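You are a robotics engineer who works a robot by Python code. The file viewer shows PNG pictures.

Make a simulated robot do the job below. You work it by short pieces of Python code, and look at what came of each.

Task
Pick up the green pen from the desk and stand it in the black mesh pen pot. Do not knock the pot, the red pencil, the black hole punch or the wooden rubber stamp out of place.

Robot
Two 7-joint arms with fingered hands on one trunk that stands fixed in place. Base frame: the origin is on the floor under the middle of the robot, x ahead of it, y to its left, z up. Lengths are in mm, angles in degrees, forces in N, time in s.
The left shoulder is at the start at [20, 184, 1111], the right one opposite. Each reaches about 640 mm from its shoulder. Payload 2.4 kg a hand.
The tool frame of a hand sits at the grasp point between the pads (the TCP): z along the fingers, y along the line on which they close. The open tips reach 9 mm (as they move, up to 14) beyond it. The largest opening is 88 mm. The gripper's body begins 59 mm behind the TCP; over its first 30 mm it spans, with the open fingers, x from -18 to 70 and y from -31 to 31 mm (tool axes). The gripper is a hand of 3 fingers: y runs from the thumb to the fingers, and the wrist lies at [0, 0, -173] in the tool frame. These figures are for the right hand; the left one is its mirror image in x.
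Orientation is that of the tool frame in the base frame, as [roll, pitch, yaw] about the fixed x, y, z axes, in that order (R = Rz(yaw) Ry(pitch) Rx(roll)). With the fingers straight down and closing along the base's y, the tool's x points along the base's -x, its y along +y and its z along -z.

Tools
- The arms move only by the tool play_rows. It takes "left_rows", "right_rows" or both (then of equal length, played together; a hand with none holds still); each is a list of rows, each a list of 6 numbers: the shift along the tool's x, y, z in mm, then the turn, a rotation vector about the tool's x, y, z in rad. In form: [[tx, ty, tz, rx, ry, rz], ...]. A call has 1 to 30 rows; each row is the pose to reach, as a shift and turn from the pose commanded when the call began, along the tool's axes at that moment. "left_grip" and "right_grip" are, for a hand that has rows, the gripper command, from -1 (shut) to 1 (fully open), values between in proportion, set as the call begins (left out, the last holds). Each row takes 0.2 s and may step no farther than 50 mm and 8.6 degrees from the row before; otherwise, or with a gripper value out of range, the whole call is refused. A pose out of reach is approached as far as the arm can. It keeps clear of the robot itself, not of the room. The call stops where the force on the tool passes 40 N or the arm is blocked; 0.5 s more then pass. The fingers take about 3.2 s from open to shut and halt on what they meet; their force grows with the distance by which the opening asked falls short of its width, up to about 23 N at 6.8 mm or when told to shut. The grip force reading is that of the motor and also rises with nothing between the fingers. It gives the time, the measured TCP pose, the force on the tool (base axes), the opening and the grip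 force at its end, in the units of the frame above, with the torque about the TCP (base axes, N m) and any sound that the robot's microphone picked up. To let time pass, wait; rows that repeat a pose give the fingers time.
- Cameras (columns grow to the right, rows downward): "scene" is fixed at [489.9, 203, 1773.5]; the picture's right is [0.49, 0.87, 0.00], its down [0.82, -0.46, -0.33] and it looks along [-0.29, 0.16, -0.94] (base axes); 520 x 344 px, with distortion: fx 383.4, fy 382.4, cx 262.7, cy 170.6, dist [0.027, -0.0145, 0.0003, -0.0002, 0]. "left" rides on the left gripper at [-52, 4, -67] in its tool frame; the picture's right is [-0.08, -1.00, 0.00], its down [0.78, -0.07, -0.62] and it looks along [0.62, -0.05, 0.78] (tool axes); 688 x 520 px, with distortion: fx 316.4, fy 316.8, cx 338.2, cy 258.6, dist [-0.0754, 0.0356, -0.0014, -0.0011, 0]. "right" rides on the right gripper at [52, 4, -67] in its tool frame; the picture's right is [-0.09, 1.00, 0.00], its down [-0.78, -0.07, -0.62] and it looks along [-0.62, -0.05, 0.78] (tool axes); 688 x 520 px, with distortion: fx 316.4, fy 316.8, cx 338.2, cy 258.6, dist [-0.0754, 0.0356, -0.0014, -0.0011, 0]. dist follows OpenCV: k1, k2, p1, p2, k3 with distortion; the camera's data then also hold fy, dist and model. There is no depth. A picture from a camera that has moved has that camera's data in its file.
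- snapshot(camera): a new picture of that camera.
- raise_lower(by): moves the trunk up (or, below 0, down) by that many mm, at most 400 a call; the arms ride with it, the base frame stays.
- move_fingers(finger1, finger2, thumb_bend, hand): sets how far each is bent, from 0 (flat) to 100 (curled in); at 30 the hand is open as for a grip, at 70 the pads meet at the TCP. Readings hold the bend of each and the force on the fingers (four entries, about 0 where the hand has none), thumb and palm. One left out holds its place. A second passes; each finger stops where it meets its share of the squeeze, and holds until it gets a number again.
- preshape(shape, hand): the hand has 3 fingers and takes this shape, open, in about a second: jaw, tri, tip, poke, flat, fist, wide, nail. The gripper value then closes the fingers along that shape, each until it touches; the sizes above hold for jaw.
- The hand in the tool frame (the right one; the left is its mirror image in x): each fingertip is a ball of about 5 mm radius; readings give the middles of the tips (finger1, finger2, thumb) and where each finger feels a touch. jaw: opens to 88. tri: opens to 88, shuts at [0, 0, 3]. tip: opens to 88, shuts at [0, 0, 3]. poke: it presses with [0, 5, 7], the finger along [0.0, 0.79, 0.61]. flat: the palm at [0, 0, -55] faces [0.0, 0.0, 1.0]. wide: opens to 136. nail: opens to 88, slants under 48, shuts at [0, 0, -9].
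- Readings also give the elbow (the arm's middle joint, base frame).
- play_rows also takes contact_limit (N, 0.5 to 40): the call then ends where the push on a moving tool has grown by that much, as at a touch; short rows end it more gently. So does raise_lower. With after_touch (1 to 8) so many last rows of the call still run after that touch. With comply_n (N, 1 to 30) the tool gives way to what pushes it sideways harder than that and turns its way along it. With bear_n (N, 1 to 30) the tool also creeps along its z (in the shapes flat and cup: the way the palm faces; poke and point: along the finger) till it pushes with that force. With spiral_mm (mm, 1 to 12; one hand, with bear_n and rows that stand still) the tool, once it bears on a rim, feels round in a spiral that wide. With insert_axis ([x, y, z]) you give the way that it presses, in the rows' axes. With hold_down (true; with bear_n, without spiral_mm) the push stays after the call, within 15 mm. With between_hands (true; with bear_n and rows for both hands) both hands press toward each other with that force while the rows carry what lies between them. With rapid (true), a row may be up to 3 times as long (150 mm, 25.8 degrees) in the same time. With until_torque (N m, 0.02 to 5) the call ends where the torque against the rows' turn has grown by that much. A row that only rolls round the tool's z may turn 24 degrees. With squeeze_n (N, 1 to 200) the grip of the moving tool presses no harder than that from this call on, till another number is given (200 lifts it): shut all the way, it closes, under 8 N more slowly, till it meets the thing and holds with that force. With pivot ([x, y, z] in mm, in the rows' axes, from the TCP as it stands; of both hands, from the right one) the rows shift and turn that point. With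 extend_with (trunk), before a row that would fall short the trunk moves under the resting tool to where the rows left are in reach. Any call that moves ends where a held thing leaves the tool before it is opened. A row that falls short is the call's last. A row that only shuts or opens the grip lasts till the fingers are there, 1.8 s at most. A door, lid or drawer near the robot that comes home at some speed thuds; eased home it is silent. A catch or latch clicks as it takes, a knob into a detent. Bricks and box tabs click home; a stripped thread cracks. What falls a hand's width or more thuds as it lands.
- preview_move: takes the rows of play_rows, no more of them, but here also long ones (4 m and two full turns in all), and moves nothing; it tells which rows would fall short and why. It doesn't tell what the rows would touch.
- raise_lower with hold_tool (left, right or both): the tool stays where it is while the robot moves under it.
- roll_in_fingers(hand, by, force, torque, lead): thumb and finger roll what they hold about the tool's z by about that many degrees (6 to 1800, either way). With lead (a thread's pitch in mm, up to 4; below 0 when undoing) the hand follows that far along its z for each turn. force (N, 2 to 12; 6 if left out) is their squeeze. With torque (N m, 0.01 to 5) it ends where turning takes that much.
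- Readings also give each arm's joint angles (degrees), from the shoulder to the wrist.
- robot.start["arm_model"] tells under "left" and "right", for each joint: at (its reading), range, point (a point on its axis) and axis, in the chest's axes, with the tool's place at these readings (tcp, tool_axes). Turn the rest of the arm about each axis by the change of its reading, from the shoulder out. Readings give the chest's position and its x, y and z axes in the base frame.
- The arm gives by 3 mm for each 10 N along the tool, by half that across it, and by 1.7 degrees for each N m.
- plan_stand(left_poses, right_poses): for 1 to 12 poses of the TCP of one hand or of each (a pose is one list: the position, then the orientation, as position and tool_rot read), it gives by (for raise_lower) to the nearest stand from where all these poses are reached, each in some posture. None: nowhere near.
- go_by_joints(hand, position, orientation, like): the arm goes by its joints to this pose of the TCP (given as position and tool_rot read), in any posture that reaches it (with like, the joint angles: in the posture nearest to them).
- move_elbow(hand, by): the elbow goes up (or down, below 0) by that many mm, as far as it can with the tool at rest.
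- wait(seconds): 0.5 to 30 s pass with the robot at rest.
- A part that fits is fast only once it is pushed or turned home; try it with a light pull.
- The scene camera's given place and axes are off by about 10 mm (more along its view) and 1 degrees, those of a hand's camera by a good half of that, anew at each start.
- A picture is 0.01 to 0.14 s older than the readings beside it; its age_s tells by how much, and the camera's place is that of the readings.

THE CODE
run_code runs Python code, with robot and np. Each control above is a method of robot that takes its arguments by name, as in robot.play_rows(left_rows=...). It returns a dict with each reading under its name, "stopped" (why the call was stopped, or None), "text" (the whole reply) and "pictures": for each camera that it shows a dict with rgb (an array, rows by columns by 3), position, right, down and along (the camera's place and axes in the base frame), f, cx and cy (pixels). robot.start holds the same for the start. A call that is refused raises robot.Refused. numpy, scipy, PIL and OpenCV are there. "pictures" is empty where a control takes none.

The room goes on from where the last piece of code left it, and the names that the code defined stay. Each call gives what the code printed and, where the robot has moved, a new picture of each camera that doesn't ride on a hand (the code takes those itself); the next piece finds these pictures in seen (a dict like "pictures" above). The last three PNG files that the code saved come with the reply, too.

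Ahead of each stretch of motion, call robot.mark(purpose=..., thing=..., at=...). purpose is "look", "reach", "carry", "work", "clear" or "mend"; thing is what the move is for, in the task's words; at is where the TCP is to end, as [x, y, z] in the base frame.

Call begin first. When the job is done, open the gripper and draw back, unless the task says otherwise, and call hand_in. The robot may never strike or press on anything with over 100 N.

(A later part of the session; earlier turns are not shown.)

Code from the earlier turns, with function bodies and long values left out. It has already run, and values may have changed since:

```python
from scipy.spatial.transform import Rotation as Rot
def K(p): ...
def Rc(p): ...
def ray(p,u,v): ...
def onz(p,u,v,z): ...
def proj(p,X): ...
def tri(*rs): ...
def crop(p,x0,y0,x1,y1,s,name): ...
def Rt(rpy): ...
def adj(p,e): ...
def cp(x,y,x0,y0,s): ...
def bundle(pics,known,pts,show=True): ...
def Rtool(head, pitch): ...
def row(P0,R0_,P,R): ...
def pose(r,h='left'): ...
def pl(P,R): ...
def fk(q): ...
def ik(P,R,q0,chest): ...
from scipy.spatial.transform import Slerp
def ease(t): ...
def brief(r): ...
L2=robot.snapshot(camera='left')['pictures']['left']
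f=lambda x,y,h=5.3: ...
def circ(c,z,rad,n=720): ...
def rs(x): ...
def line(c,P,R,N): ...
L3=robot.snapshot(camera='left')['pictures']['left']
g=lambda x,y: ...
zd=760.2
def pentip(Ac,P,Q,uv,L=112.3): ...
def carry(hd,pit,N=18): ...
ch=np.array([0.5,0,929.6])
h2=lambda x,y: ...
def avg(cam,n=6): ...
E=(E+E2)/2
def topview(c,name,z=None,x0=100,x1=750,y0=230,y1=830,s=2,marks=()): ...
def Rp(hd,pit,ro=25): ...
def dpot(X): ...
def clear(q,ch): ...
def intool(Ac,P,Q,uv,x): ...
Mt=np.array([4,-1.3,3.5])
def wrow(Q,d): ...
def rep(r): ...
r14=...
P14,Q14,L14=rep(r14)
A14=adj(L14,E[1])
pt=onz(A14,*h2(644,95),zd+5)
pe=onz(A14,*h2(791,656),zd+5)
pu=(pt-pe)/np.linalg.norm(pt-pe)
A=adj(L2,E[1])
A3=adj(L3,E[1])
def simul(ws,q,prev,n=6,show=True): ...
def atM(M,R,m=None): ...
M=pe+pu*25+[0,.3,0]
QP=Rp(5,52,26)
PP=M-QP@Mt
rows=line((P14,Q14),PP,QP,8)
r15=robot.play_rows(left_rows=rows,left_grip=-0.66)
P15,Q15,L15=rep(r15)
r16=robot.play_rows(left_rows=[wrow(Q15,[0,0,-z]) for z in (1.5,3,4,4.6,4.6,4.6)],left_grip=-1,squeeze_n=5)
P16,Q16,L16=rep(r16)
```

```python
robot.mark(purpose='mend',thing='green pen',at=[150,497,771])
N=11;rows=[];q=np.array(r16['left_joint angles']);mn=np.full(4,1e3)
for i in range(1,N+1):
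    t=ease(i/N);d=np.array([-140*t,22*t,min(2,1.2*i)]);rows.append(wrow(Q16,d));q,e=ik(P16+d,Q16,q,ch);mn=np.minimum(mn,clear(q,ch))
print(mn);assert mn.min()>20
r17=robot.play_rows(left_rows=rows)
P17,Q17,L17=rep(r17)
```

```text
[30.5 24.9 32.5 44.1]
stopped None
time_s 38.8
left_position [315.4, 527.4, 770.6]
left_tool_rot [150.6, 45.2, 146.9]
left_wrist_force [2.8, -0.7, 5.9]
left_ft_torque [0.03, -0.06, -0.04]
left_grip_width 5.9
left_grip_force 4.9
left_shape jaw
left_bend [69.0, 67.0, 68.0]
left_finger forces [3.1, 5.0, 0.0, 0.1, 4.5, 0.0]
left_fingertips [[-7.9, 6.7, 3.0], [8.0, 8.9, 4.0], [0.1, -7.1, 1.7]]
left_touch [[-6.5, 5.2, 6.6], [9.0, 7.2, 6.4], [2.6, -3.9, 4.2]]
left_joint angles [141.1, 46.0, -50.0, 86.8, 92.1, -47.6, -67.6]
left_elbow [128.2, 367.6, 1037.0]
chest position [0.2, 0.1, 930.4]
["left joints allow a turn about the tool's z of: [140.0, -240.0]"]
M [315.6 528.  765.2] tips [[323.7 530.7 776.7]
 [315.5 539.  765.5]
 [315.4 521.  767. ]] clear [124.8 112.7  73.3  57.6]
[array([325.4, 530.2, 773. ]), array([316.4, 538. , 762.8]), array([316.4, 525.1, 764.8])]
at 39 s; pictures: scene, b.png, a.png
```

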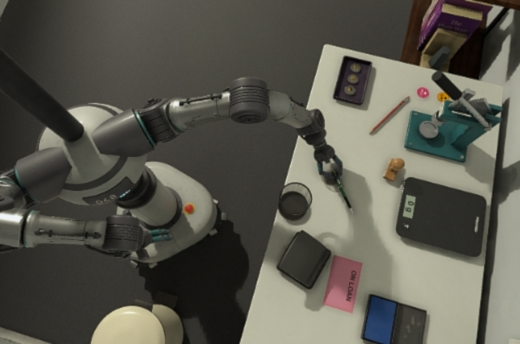

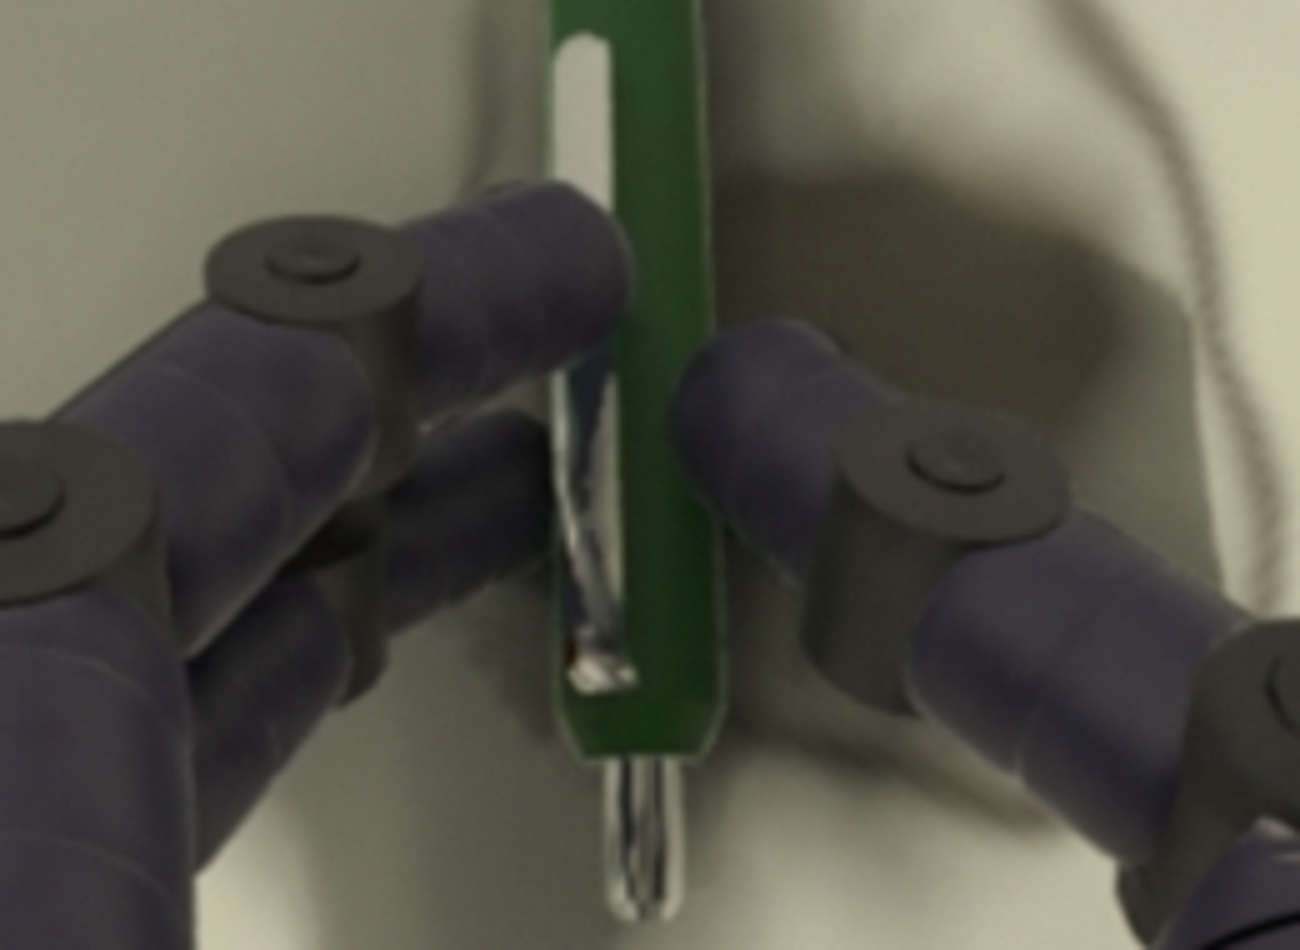

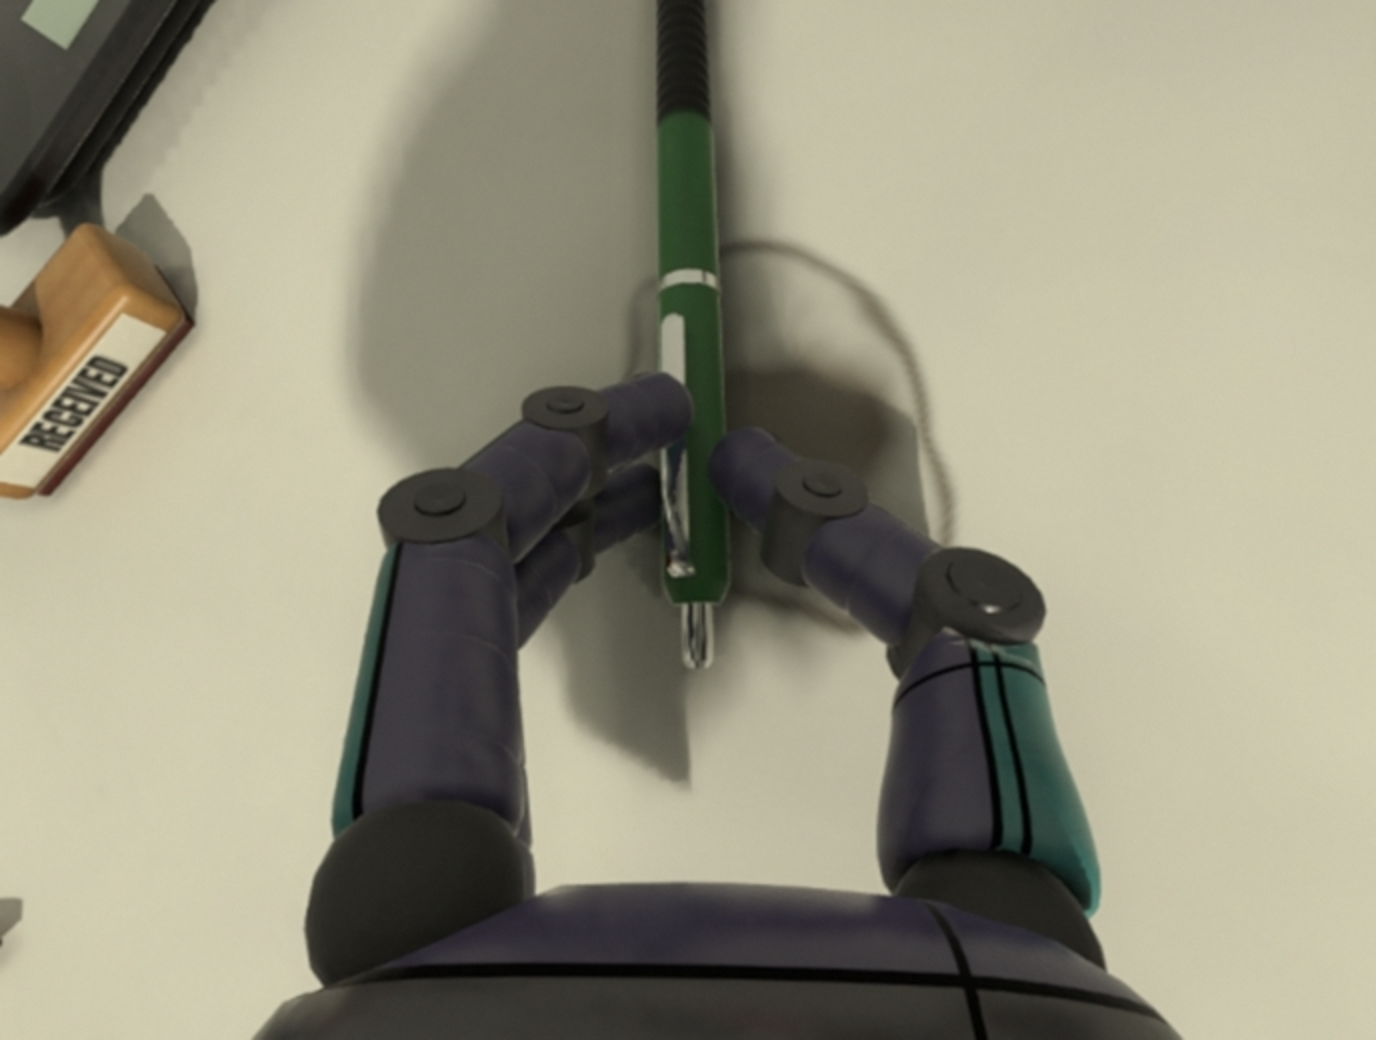

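```python
A17=adj(L17,E[1]);a=onz(A17,*h2(697,665),zd+5);b=onz(A17,*h2(683,40),zd+5);h0=np.degrees(np.arctan2(*(b-a)[1::-1]));print(a,h0)
M0=P17+Q17@Mt
B=[M0[:2],np.array([262,548.]),np.array([188,572.]),np.array([146,534.])]
bz=lambda t:(1-t)**3*B[0]+3*t*(1-t)**2*B[1]+3*t*t*(1-t)*B[2]+t**3*B[3]
N=14;rows=[];h=np.radians(h0);tp=0;q=np.array(r17['left_joint angles'])
for i in range(1,N+1):
    t=ease(i/N)
    ss=np.linspace(tp,t,20)
    for s0,s1 in zip(ss,ss[1:]):
        d=bz(s1)-bz(s0);h-=(d@[-np.sin(h),np.cos(h)])/55
    tp=t;yaw=27*t**2
    R=Rot.from_euler('z',yaw,degrees=True).as_matrix()@Q17
    P=np.r_[bz(t),M0[2]+min(1,.5*i)]-R@Mt;rows.append(row(P17,Q17,P,R));q,e=ik(P,R,q,ch)
    print(bz(t),round(np.degrees(h)),round(5+yaw),clear(q,ch))
pv=robot.preview_move(left_rows=rows)['text'];print(pv);assert pv.startswith('every')
robot.mark(purpose='mend',thing='green pen',at=[128,519,771])
r18=robot.play_rows(left_rows=rows)
P18,Q18,L18=rep(r18)
```

```text
[287.7 533.  765.2] -6.920065312064957
[313.2 528.9] -8 5 [127.3 115.2  75.2  58.7]
[306.5 531.3] -9 5 [133.4 121.8  80.3  61.9]
[295.8 535.1] -11 5 [142.4 131.9  88.4  67.5]
[281.7 539.9] -13 6 [153.7 144.8  99.2  75.9]
[264.8 544.9] -14 7 [166.3 159.3 112.   86.8]
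[246.  549.5] -14 9 [179.1 174.3 125.8  99.2]
[226.4 552.8] -12 12 [191.1 188.5 139.5 112.1]
[207.3 554.1] -10 15 [201.5 200.7 151.9 124.2]
[189.6 553.1] -6 19 [209.7 210.2 162.  134.3]
[174.3 549.8] -2 22 [215.7 216.6 169.4 142. ]
[162.1 545. ] 3 26 [219.6 220.2 174.  147. ]
[153.3 539.8] 8 29 [221.8 221.8 176.6 149.9]
[147.9 535.6] 11 31 [222.8 222.3 177.6 151.3]
[146. 534.] 12 32 [223.  222.3 177.9 151.7]
every row is in reach
left fingertips at the last pose, as now bent (base frame): [[150.0, 541.0, 776.0], [139.0, 544.0, 765.0], [147.0, 528.0, 767.0]]
stopped None
time_s 41.9
left_position [144.4, 534.4, 770.5]
left_tool_rot [150.9, 45.2, 173.9]
left_wrist_force [-0.6, 0.7, 1.5]
left_ft_torque [0.01, -0.01, -0.01]
left_grip_width 4.1
left_grip_force 3.4
left_shape jaw
left_bend [69.0, 67.0, 68.0]
left_finger forces [1.4, 2.0, 0.0, 0.0, 3.2, 0.0]
left_fingertips [[-7.9, 6.7, 3.0], [7.9, 7.5, 4.5], [0.1, -7.6, 2.9]]
left_touch [[-5.3, 5.3, 7.5], [6.6, 5.5, 3.2], [1.9, -5.6, 3.6]]
left_joint angles [149.0, 42.6, -81.7, 118.1, 115.7, -65.1, -84.4]
left_elbow [108.8, 365.8, 1062.5]
chest position [0.1, 0.7, 930.1]
["left joints allow a turn about the tool's z of: [130.0, -260.0]"]
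M [144.3 535.  765.1] tips [[150.3 541.1 776.6]
 [140.  543.7 764.7]
 [148.2 528.7 766. ]] clear [215.3 224.5 179.8 153.4]
[array([151.8, 541.9, 771.5]), array([140.5, 541.2, 765.7]), array([146.9, 531. , 765. ])]
at 42 s; pictures: scene, b.png, a.png
```

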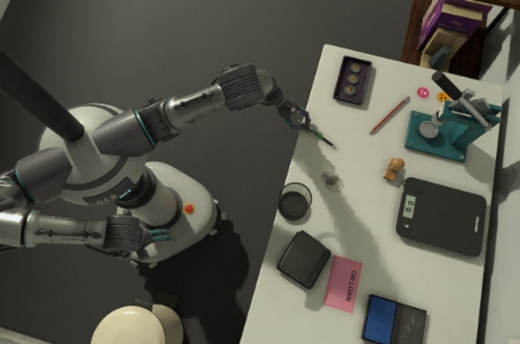

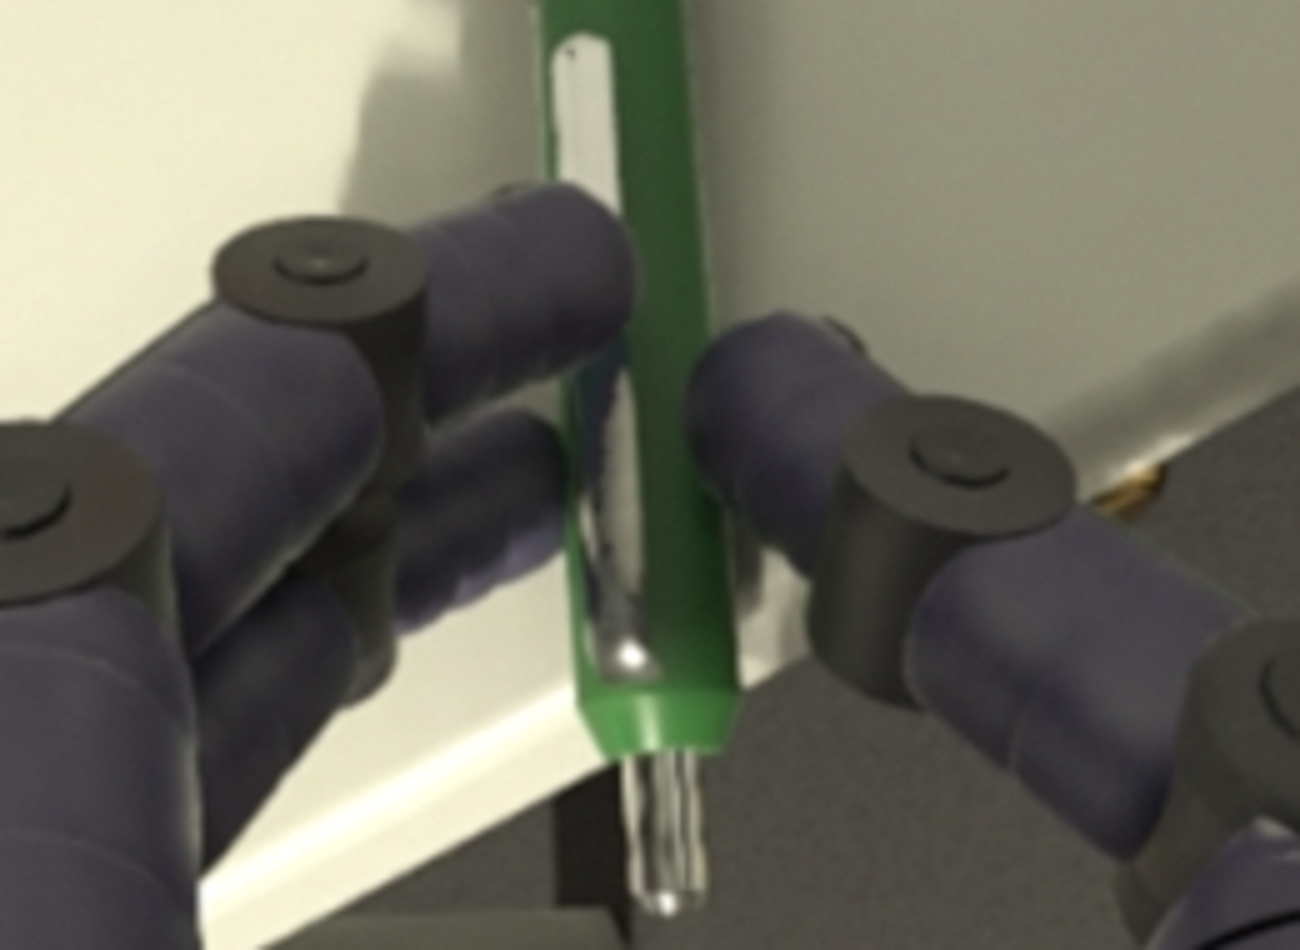

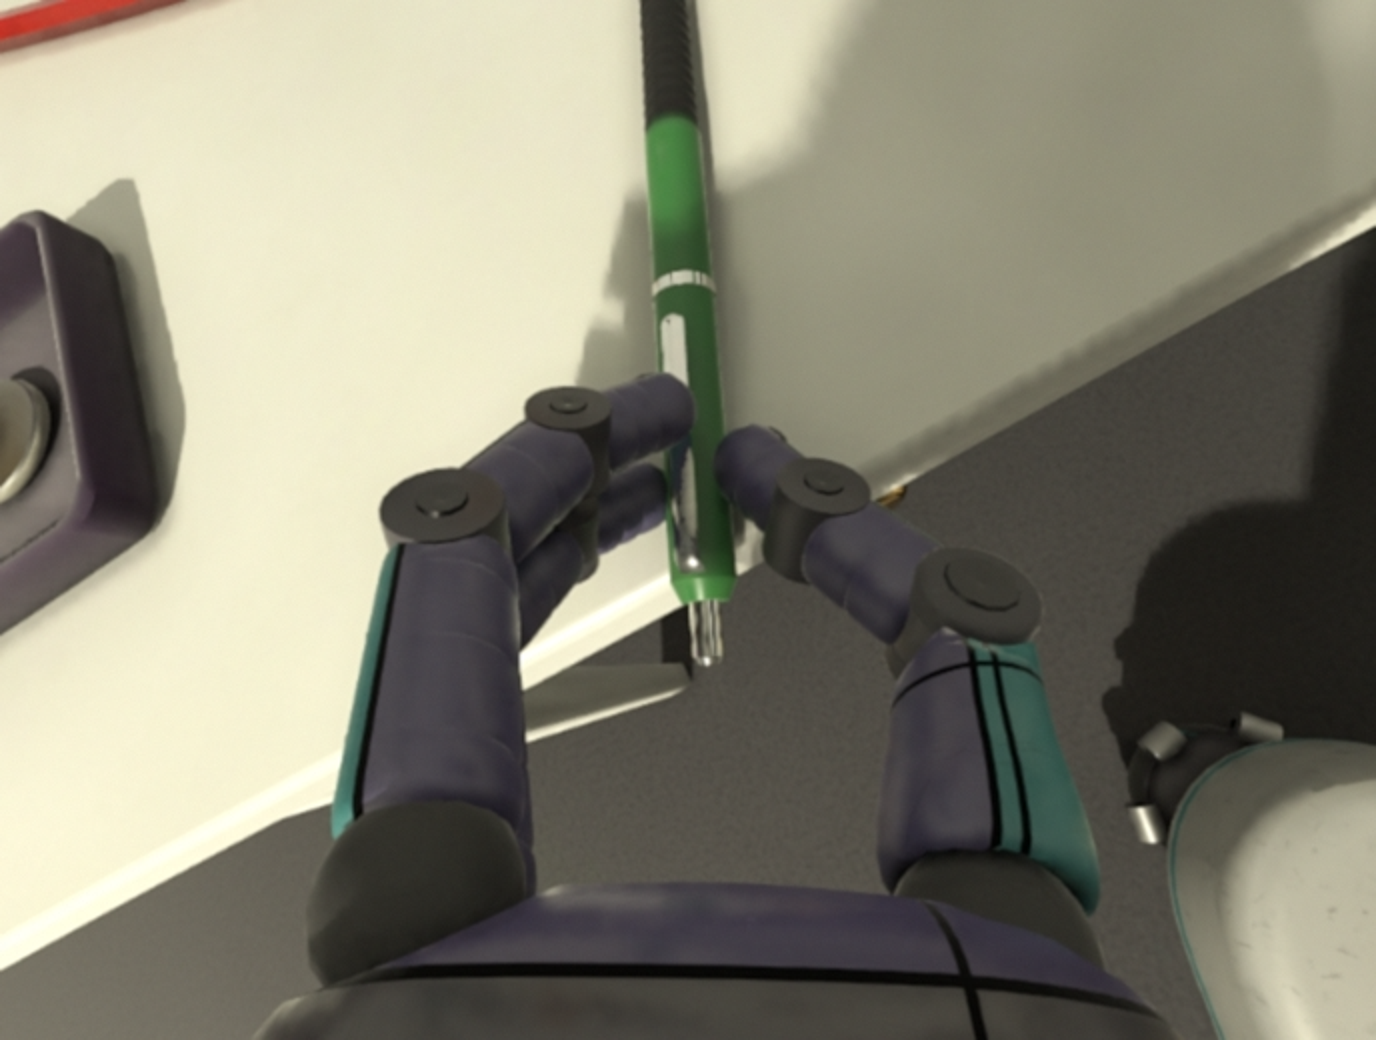

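```python
A18=adj(L18,E[1]);sd=lambda p:(p[0]+p[1]-666)/2**.5
for n,xy,z in [('end',(706,663),5),('sh',(703,585),5),('ring',(684,284),5),('grip',(673,125),5),('hl',(560,638),-1),('hl',(200,838),-1),('hl',(1100,355),-1),('hl',(1300,235),-1)]:
    p=onz(A18,*h2(*xy),zd+z);print(n,p,round(sd(p),1))
a=onz(A18,*h2(706,663),zd+5);b=onz(A18,*h2(666,30),zd+5);pu=(b-a)/np.linalg.norm(b-a);print(np.degrees(np.arctan2(pu[1],pu[0])))
print(np.linalg.norm(onz(A18,*h2(671,580),zd+5)-onz(A18,*h2(736,580),zd+5)),np.linalg.norm(onz(A18,*h2(653,286),zd+5)-onz(A18,*h2(715,282),zd+5)))
```

```text
end [119.2 525.1 765.2] -15.3
sh [129.6 529.1 765.2] -5.2
ring [174.9 547.6 765.2] 40.0
grip [204.3 559.7 765.2] 69.2
hl [114.1 551.1 759.2] -0.6
hl [ 52.5 610.8 759.2] -1.9
hl [177.9 485.1 759.2] -2.1
hl [199.4 465.4 759.2] -0.8
22.21435240132774
9.788337931211322 10.588158235488736
at 42 s; pictures: none, as the robot has not moved
```

```python
N=5;rows=[];M0=P18+Q18@Mt
for i in range(1,N+1):
    t=ease(i/N);R=Rot.from_euler('z',3*t,degrees=True).as_matrix()@Q18
    rows.append(row(P18,Q18,M0+np.array([-15.6,-15.6,.4])*t-R@Mt,R))
r19=robot.play_rows(left_rows=rows)
P19,Q19,L19=rep(r19)
```

```text
stopped None
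time_s 43.8
left_position [129.6, 518.4, 771.3]
left_tool_rot [150.8, 45.3, 176.8]
left_wrist_force [0.5, 0.6, 1.3]
left_ft_torque [0.06, 0.02, -0.02]
left_grip_width 5.2
left_grip_force 3.9
left_shape jaw
left_bend [69.0, 67.0, 68.0]
left_finger forces [1.6, 2.3, 0.1, 0.1, 2.8, 0.0]
left_fingertips [[-7.9, 6.7, 3.0], [7.9, 7.5, 4.5], [0.6, -7.3, 2.2]]
left_touch [[-5.1, 4.9, 8.1], [7.2, 4.6, 3.8], [2.6, -4.3, 3.2]]
left_joint angles [149.7, 41.8, -84.0, 124.6, 118.5, -67.8, -88.3]
left_elbow [101.6, 362.9, 1067.7]
chest position [0.1, 0.7, 930.1]
["left joints allow a turn about the tool's z of: [130.0, -270.0]"]
M [129.4 519.  765.9] tips [[135.1 525.4 777.4]
 [124.7 527.4 765.5]
 [132.8 512.9 767. ]] clear [220.8 231.6 184.8 157.2]
[array([137. , 526.2, 771.6]), array([125.6, 524.5, 765.4]), array([131.1, 516.1, 766. ])]
at 44 s; pictures: scene, b.png, a.png
```

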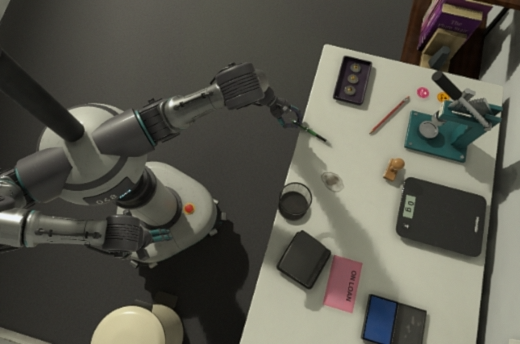

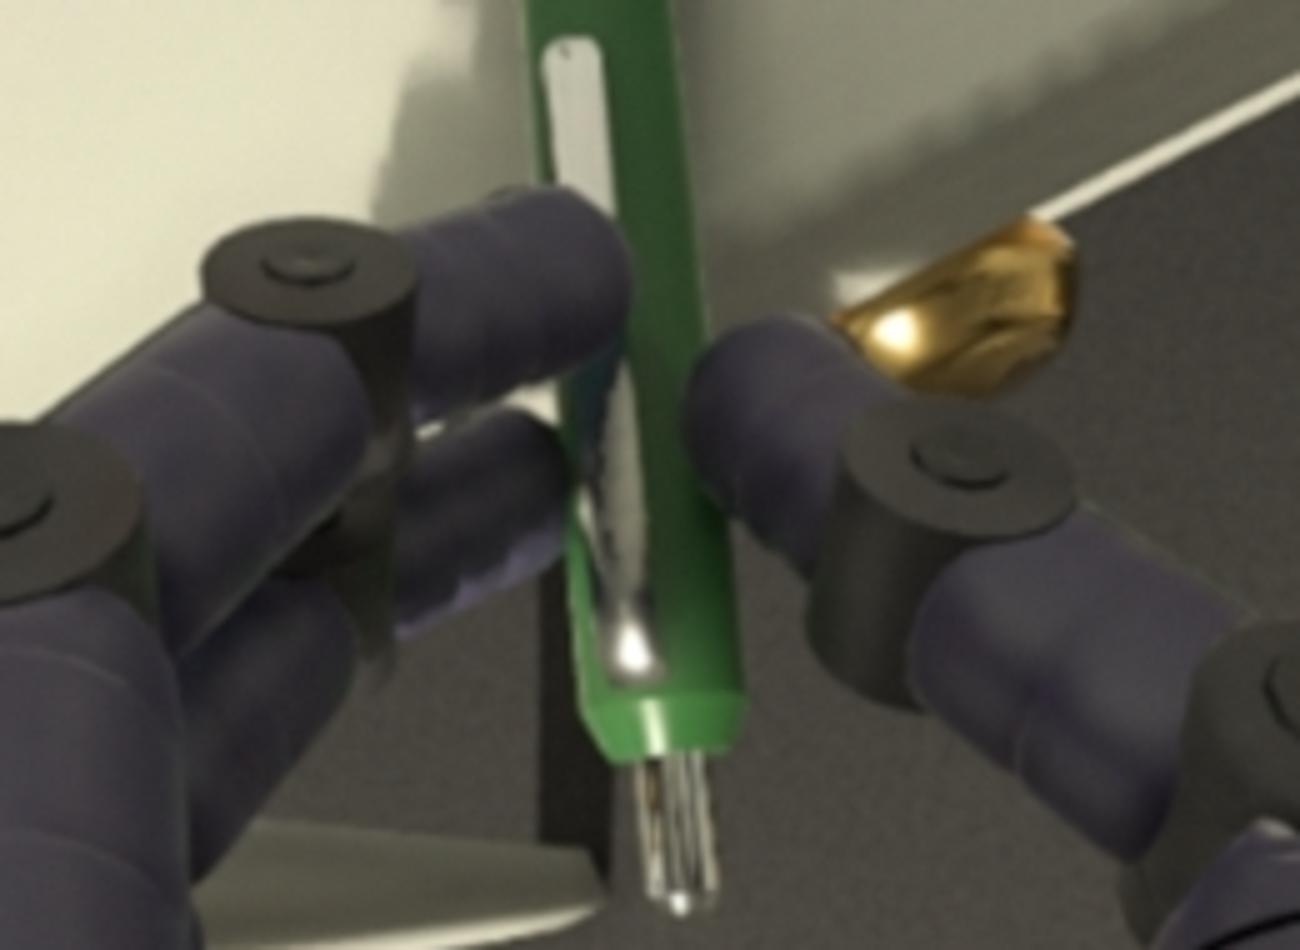

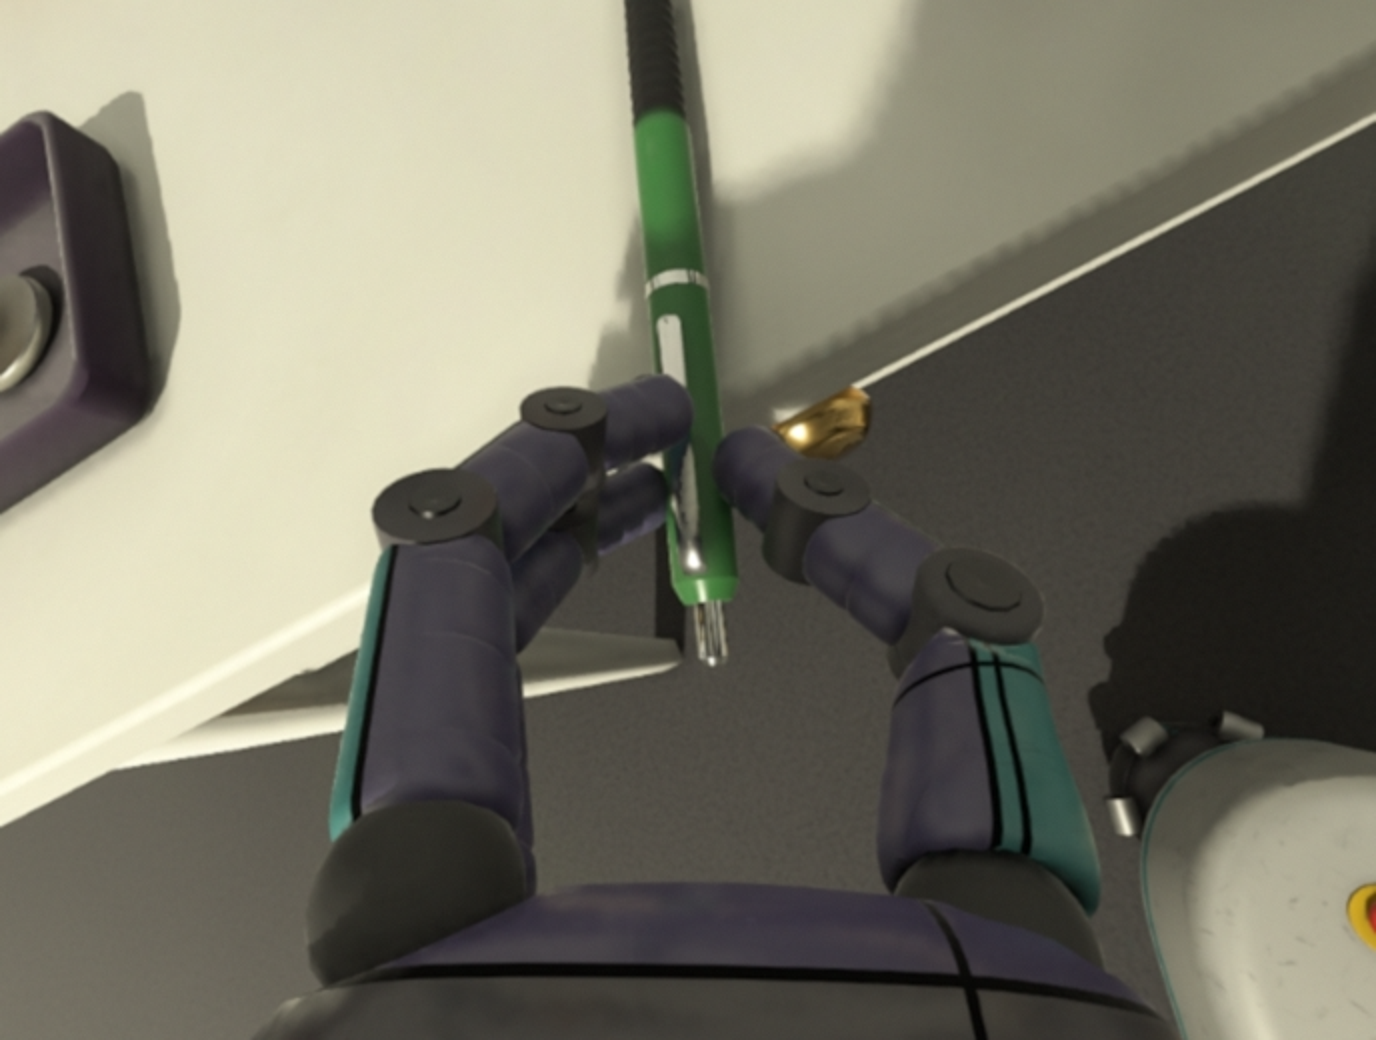

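```python
A19=adj(L19,E[1])
for n,xy in [('end',(711,663)),('ring',(677,283))]:
    p=onz(A19,*h2(*xy),zd+5);print(n,p,round(sd(p),1))
assert sd(p)>14
r20=robot.play_rows(left_rows=[[0,0,0,0,0,0]],left_grip=-0.55)
P20,Q20,L20=rep(r20)
```

```text
end [104.6 506.6 765.2] -38.8
ring [158.7 533.8 765.2] 18.7
stopped None
time_s 45.2
left_position [129.7, 518.4, 770.8]
left_tool_rot [150.8, 45.3, 176.8]
left_wrist_force [-1.1, 0.7, 0.1]
left_mean force [-0.15, 0.36, 0.47]
left_ft_torque [0.0, -0.02, -0.01]
left_grip_width 19.5
left_grip_force 0.1
left_shape jaw
left_bend [61.0, 61.0, 61.0]
left_finger forces [0.1, 0.0, 0.1, 0.0, 0.0, 0.0]
left_fingertips [[-7.9, 15.0, 2.7], [8.2, 14.4, 3.9], [0.7, -15.3, 1.7]]
left_joint angles [149.7, 41.8, -84.0, 124.6, 118.6, -67.8, -88.3]
left_elbow [102.6, 364.5, 1067.0]
chest position [0.1, 0.8, 930.1]
["left joints allow a turn about the tool's z of: [130.0, -270.0]"]
M [129.5 519.  765.4] tips [[132.5 532.7 779.9]
 [122.2 533.3 767.5]
 [134.9 505.6 764. ]] clear [220.8 231.6 184.9 157.4]
at 45 s; pictures: scene, b.png, a.png
```

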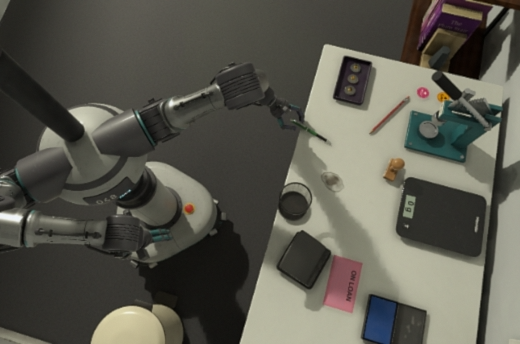

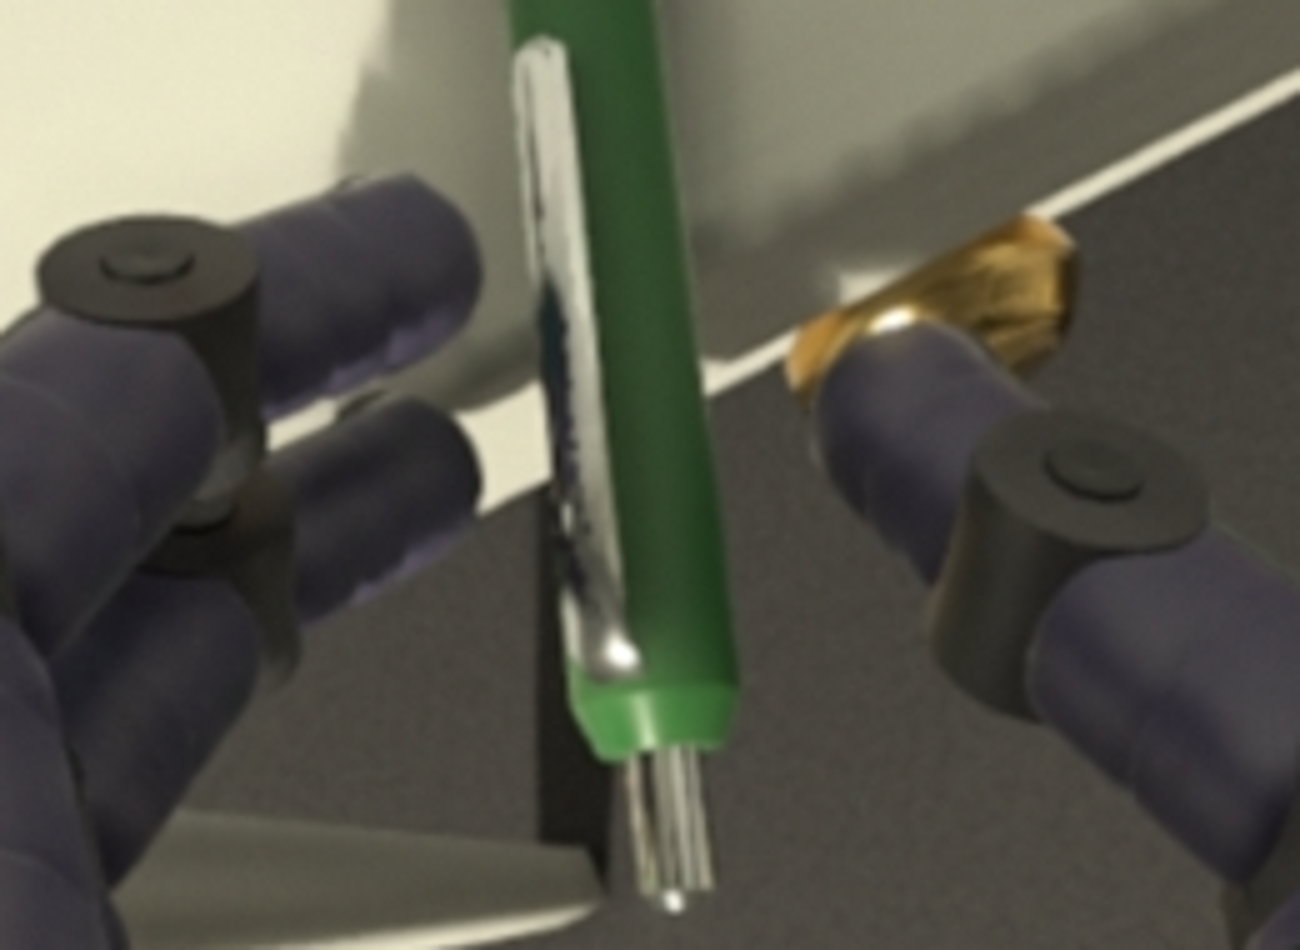

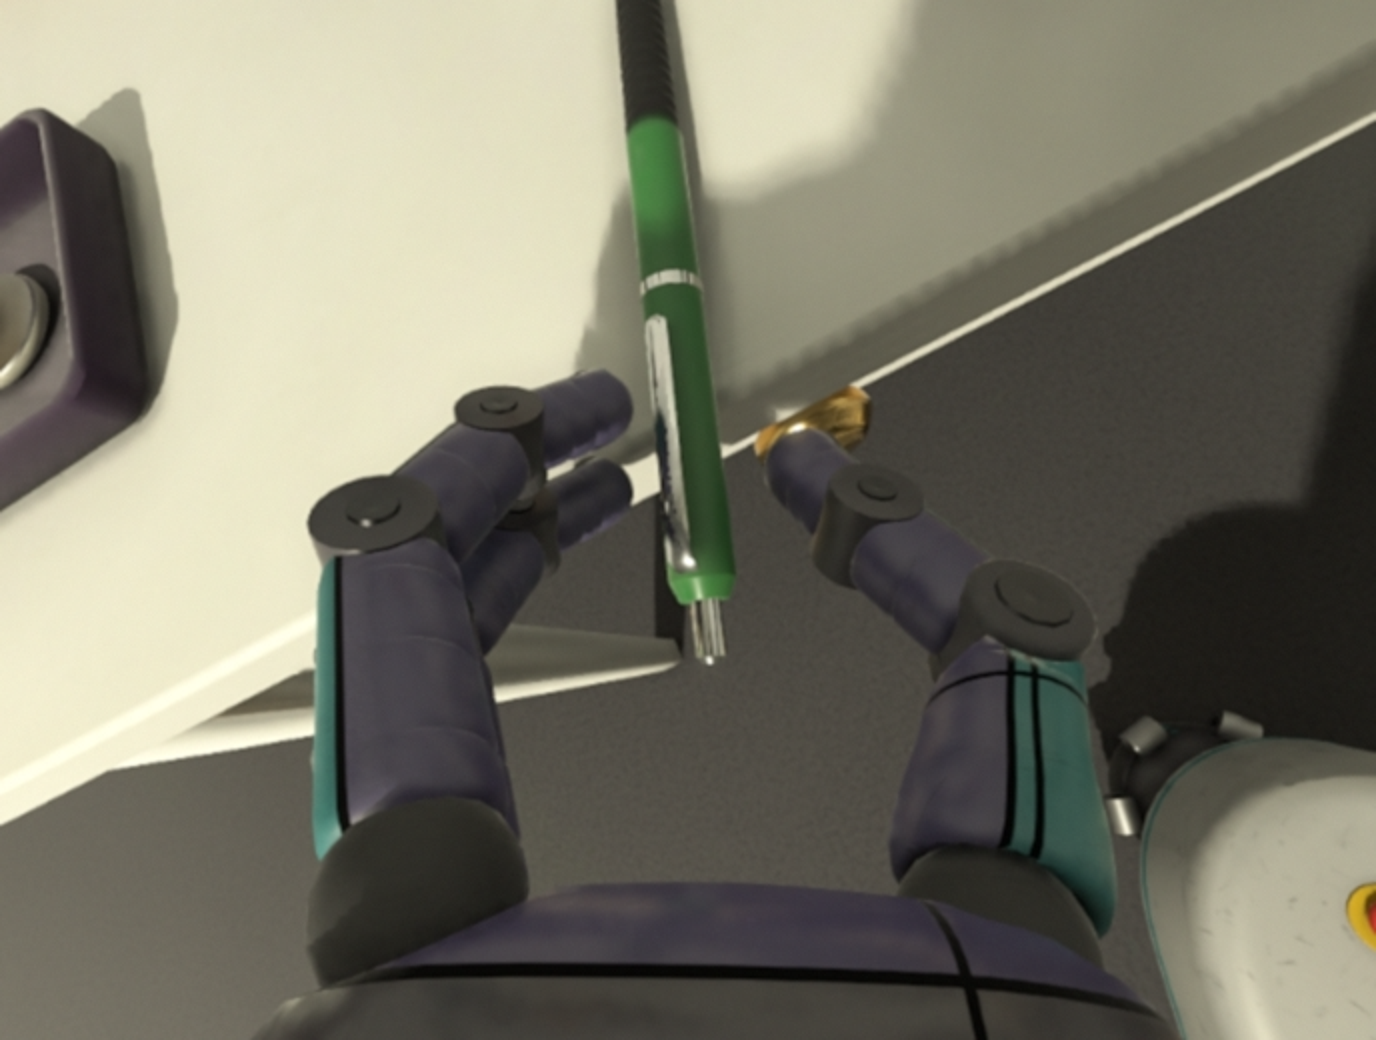

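```python
A20=adj(L20,E[1])
pe=onz(A20,*h2(709,661),zd+5.1);b=onz(A20,*h2(642,30),zd+5.1);pu=(b-pe)/np.linalg.norm(b-pe);hd=np.degrees(np.arctan2(pu[1],pu[0]));print(pe,hd,sd(pe))
lf=np.cross([0,0,1],pu)
def clipang(Ac,uv,rad):
    o,d=ray(Ac,*uv);o=np.array([(o-pe)@lf,o[2]-pe[2]]);d=np.array([d@lf,d[2]]);d/=np.linalg.norm(d);bb=o@d;x=o+d*(-bb-np.sqrt(bb*bb-o@o+rad*rad));return np.degrees(np.arctan2(x[0],x[1]))
print(clipang(A20,cp(543,50,220,150,5),6.2),clipang(A20,cp(588,520,220,150,5),7.5),clipang(A20,cp(622,672,220,150,5),5.2))
Ct=np.array([0,.8,3.3]);QT=Rp(hd+1,84,60);GT=pe+pu*25+[0,0,.5]
C0=P20+Q20@Ct;sl=Slerp([0,1],Rot.from_matrix([Q20,QT]));N=10;w=[];q=np.array(r20['left_joint angles'])
hp=np.array([[-8,15,3.5],[8,15,3.5],[0,-16,3],[-8,23,-10],[8,23,-10],[0,-23,-10],[-8,29,-30],[8,29,-30],[0,-33,-30]])
for i in range(1,N+1):
    t=ease(i/N);R=sl(t).as_matrix();P=C0+(GT-C0)*t-R@Ct;w.append((P,R));q,e=ik(P,R,q,ch)
    X_=P+hp@R.T;s_=np.clip((X_-pe)@pu,0,141);dp=np.linalg.norm(X_-pe-s_[:,None]*pu,axis=1)
    dd=[np.hypot(max(-2-sd(x),0),max(x[2]-zd,0)) for x in X_]
    print(q,round(e,1),'pen',dp[:3],round(dp.min(),1),'desk',round(min(dd),1))
rows=[row(P20,Q20,*k) for k in w];print(robot.preview_move(left_rows=rows)['text'])
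```

```text
[104.9 506.7 765.3] 27.653592523948014 -38.47809432232644
8.34726732972395 4.625083855679246 1.9034914255815463
[149.7  42.4 -83.7 124.6 119.4 -68.7 -90.3] 0.0 pen [17.5 16.3 15.8] 15.8 desk 9.7
[149.8  44.  -83.7 125.1 121.3 -71.7 -95.4] 0.0 pen [17.5 16.4 15.6] 15.6 desk 10.0
[ 149.9   46.6  -83.6  125.4  123.3  -76.3 -102.5] 0.0 pen [17.5 16.6 15.4] 15.4 desk 10.5
[ 150.1   50.   -83.5  125.1  124.8  -81.9 -110.4] 0.0 pen [17.5 16.8 15.3] 15.3 desk 11.3
[ 150.3   53.9  -83.4  123.9  125.4  -87.9 -118.3] 0.0 pen [17.4 16.8 15.3] 15.3 desk 12.2
[ 150.3   57.9  -83.2  122.   125.2  -93.6 -125.5] 0.0 pen [17.3 16.8 15.5] 15.5 desk 13.2
[ 150.2   61.5  -82.9  119.6  124.3  -98.3 -131.6] 0.0 pen [17.1 16.8 15.7] 15.7 desk 14.2
[ 150.1   64.4  -82.5  117.1  123.3 -101.9 -136.4] 0.0 pen [16.9 16.7 16. ] 16.0 desk 15.0
[ 150.    66.4  -82.3  115.3  122.4 -104.2 -139.4] 0.0 pen [16.8 16.6 16.2] 16.2 desk 15.6
[ 150.    67.1  -82.2  114.5  122.1 -104.9 -140.5] 0.0 pen [16.7 16.5 16.3] 16.3 desk 15.8
every row is in reach
left fingertips at the last pose, as now bent (base frame): [[127.0, 519.0, 782.0], [121.0, 531.0, 774.0], [128.0, 510.0, 752.0]]
at 45 s; pictures: scene
```

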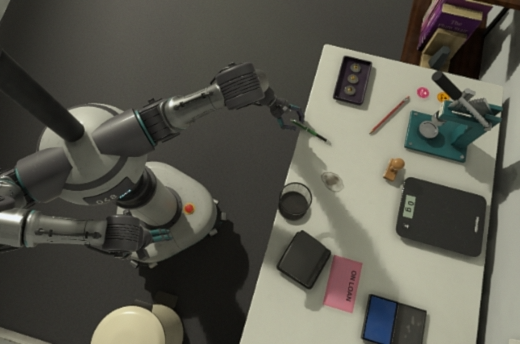

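```python
Ct=np.array([0,1.2,3.3]);QT=Rp(hd+1,84,77);GT=pe+pu*25
C0=P20+Q20@Ct;sl=Slerp([0,1],Rot.from_matrix([Q20,QT]));N=13;w=[];q=np.array(r20['left_joint angles'])
for i in range(1,N+1):
    t=ease(i/N);R=sl(t).as_matrix();P=C0+(GT-C0)*t-R@Ct;w.append((P,R));q,e=ik(P,R,q,ch)
print(q)
rows=[row(P20,Q20,*k) for k in w];pv=robot.preview_move(left_rows=rows)['text'];print(pv);assert pv.startswith('every')
robot.mark(purpose='mend',thing='green pen',at=[float(v) for v in w[-1][0]])
r21=robot.play_rows(left_rows=rows)
P21,Q21,L21=rep(r21);print(Q21.T@(GT-P21),Q21.T@pu)
S21=avg('scene',3);crop(S21,245,85,345,160,10,'c.png')
```

```text
[ 145.    67.   -78.9  114.3  123.6 -106.7 -156.4]
every row is in reach
left fingertips at the last pose, as now bent (base frame): [[130.0, 514.0, 780.0], [123.0, 528.0, 777.0], [125.0, 513.0, 750.0]]
stopped None
time_s 48.1
left_position [123.2, 515.6, 763.6]
left_tool_rot [96.4, 13.2, 120.6]
left_wrist_force [-0.3, 0.3, -0.3]
left_ft_torque [0.03, -0.02, -0.01]
left_grip_width 19.5
left_grip_force 0.1
left_shape jaw
left_bend [61.0, 61.0, 61.0]
left_finger forces [0.0, 0.0, 0.0, 0.0, 0.1, 0.0]
left_fingertips [[-7.9, 15.0, 2.7], [8.2, 14.4, 3.9], [0.7, -15.3, 1.7]]
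left_joint angles [143.8, 66.5, -78.2, 115.0, 124.3, -106.9, -156.0]
left_elbow [67.5, 414.4, 984.4]
chest position [0.1, 0.8, 930.1]
["left joints allow a turn about the tool's z of: [20.0, -330.0]"]
M [124.3 520.3 761. ] tips [[129.2 514.1 779.6]
 [122.2 528.  775.2]
 [124.6 513.2 748.5]] clear [215.7 272.3 199.7 177.1]
[0.  2.3 4.4] [-0.1  0.1  1. ]
at 48 s; pictures: scene, b.png, a.png, c.png
```

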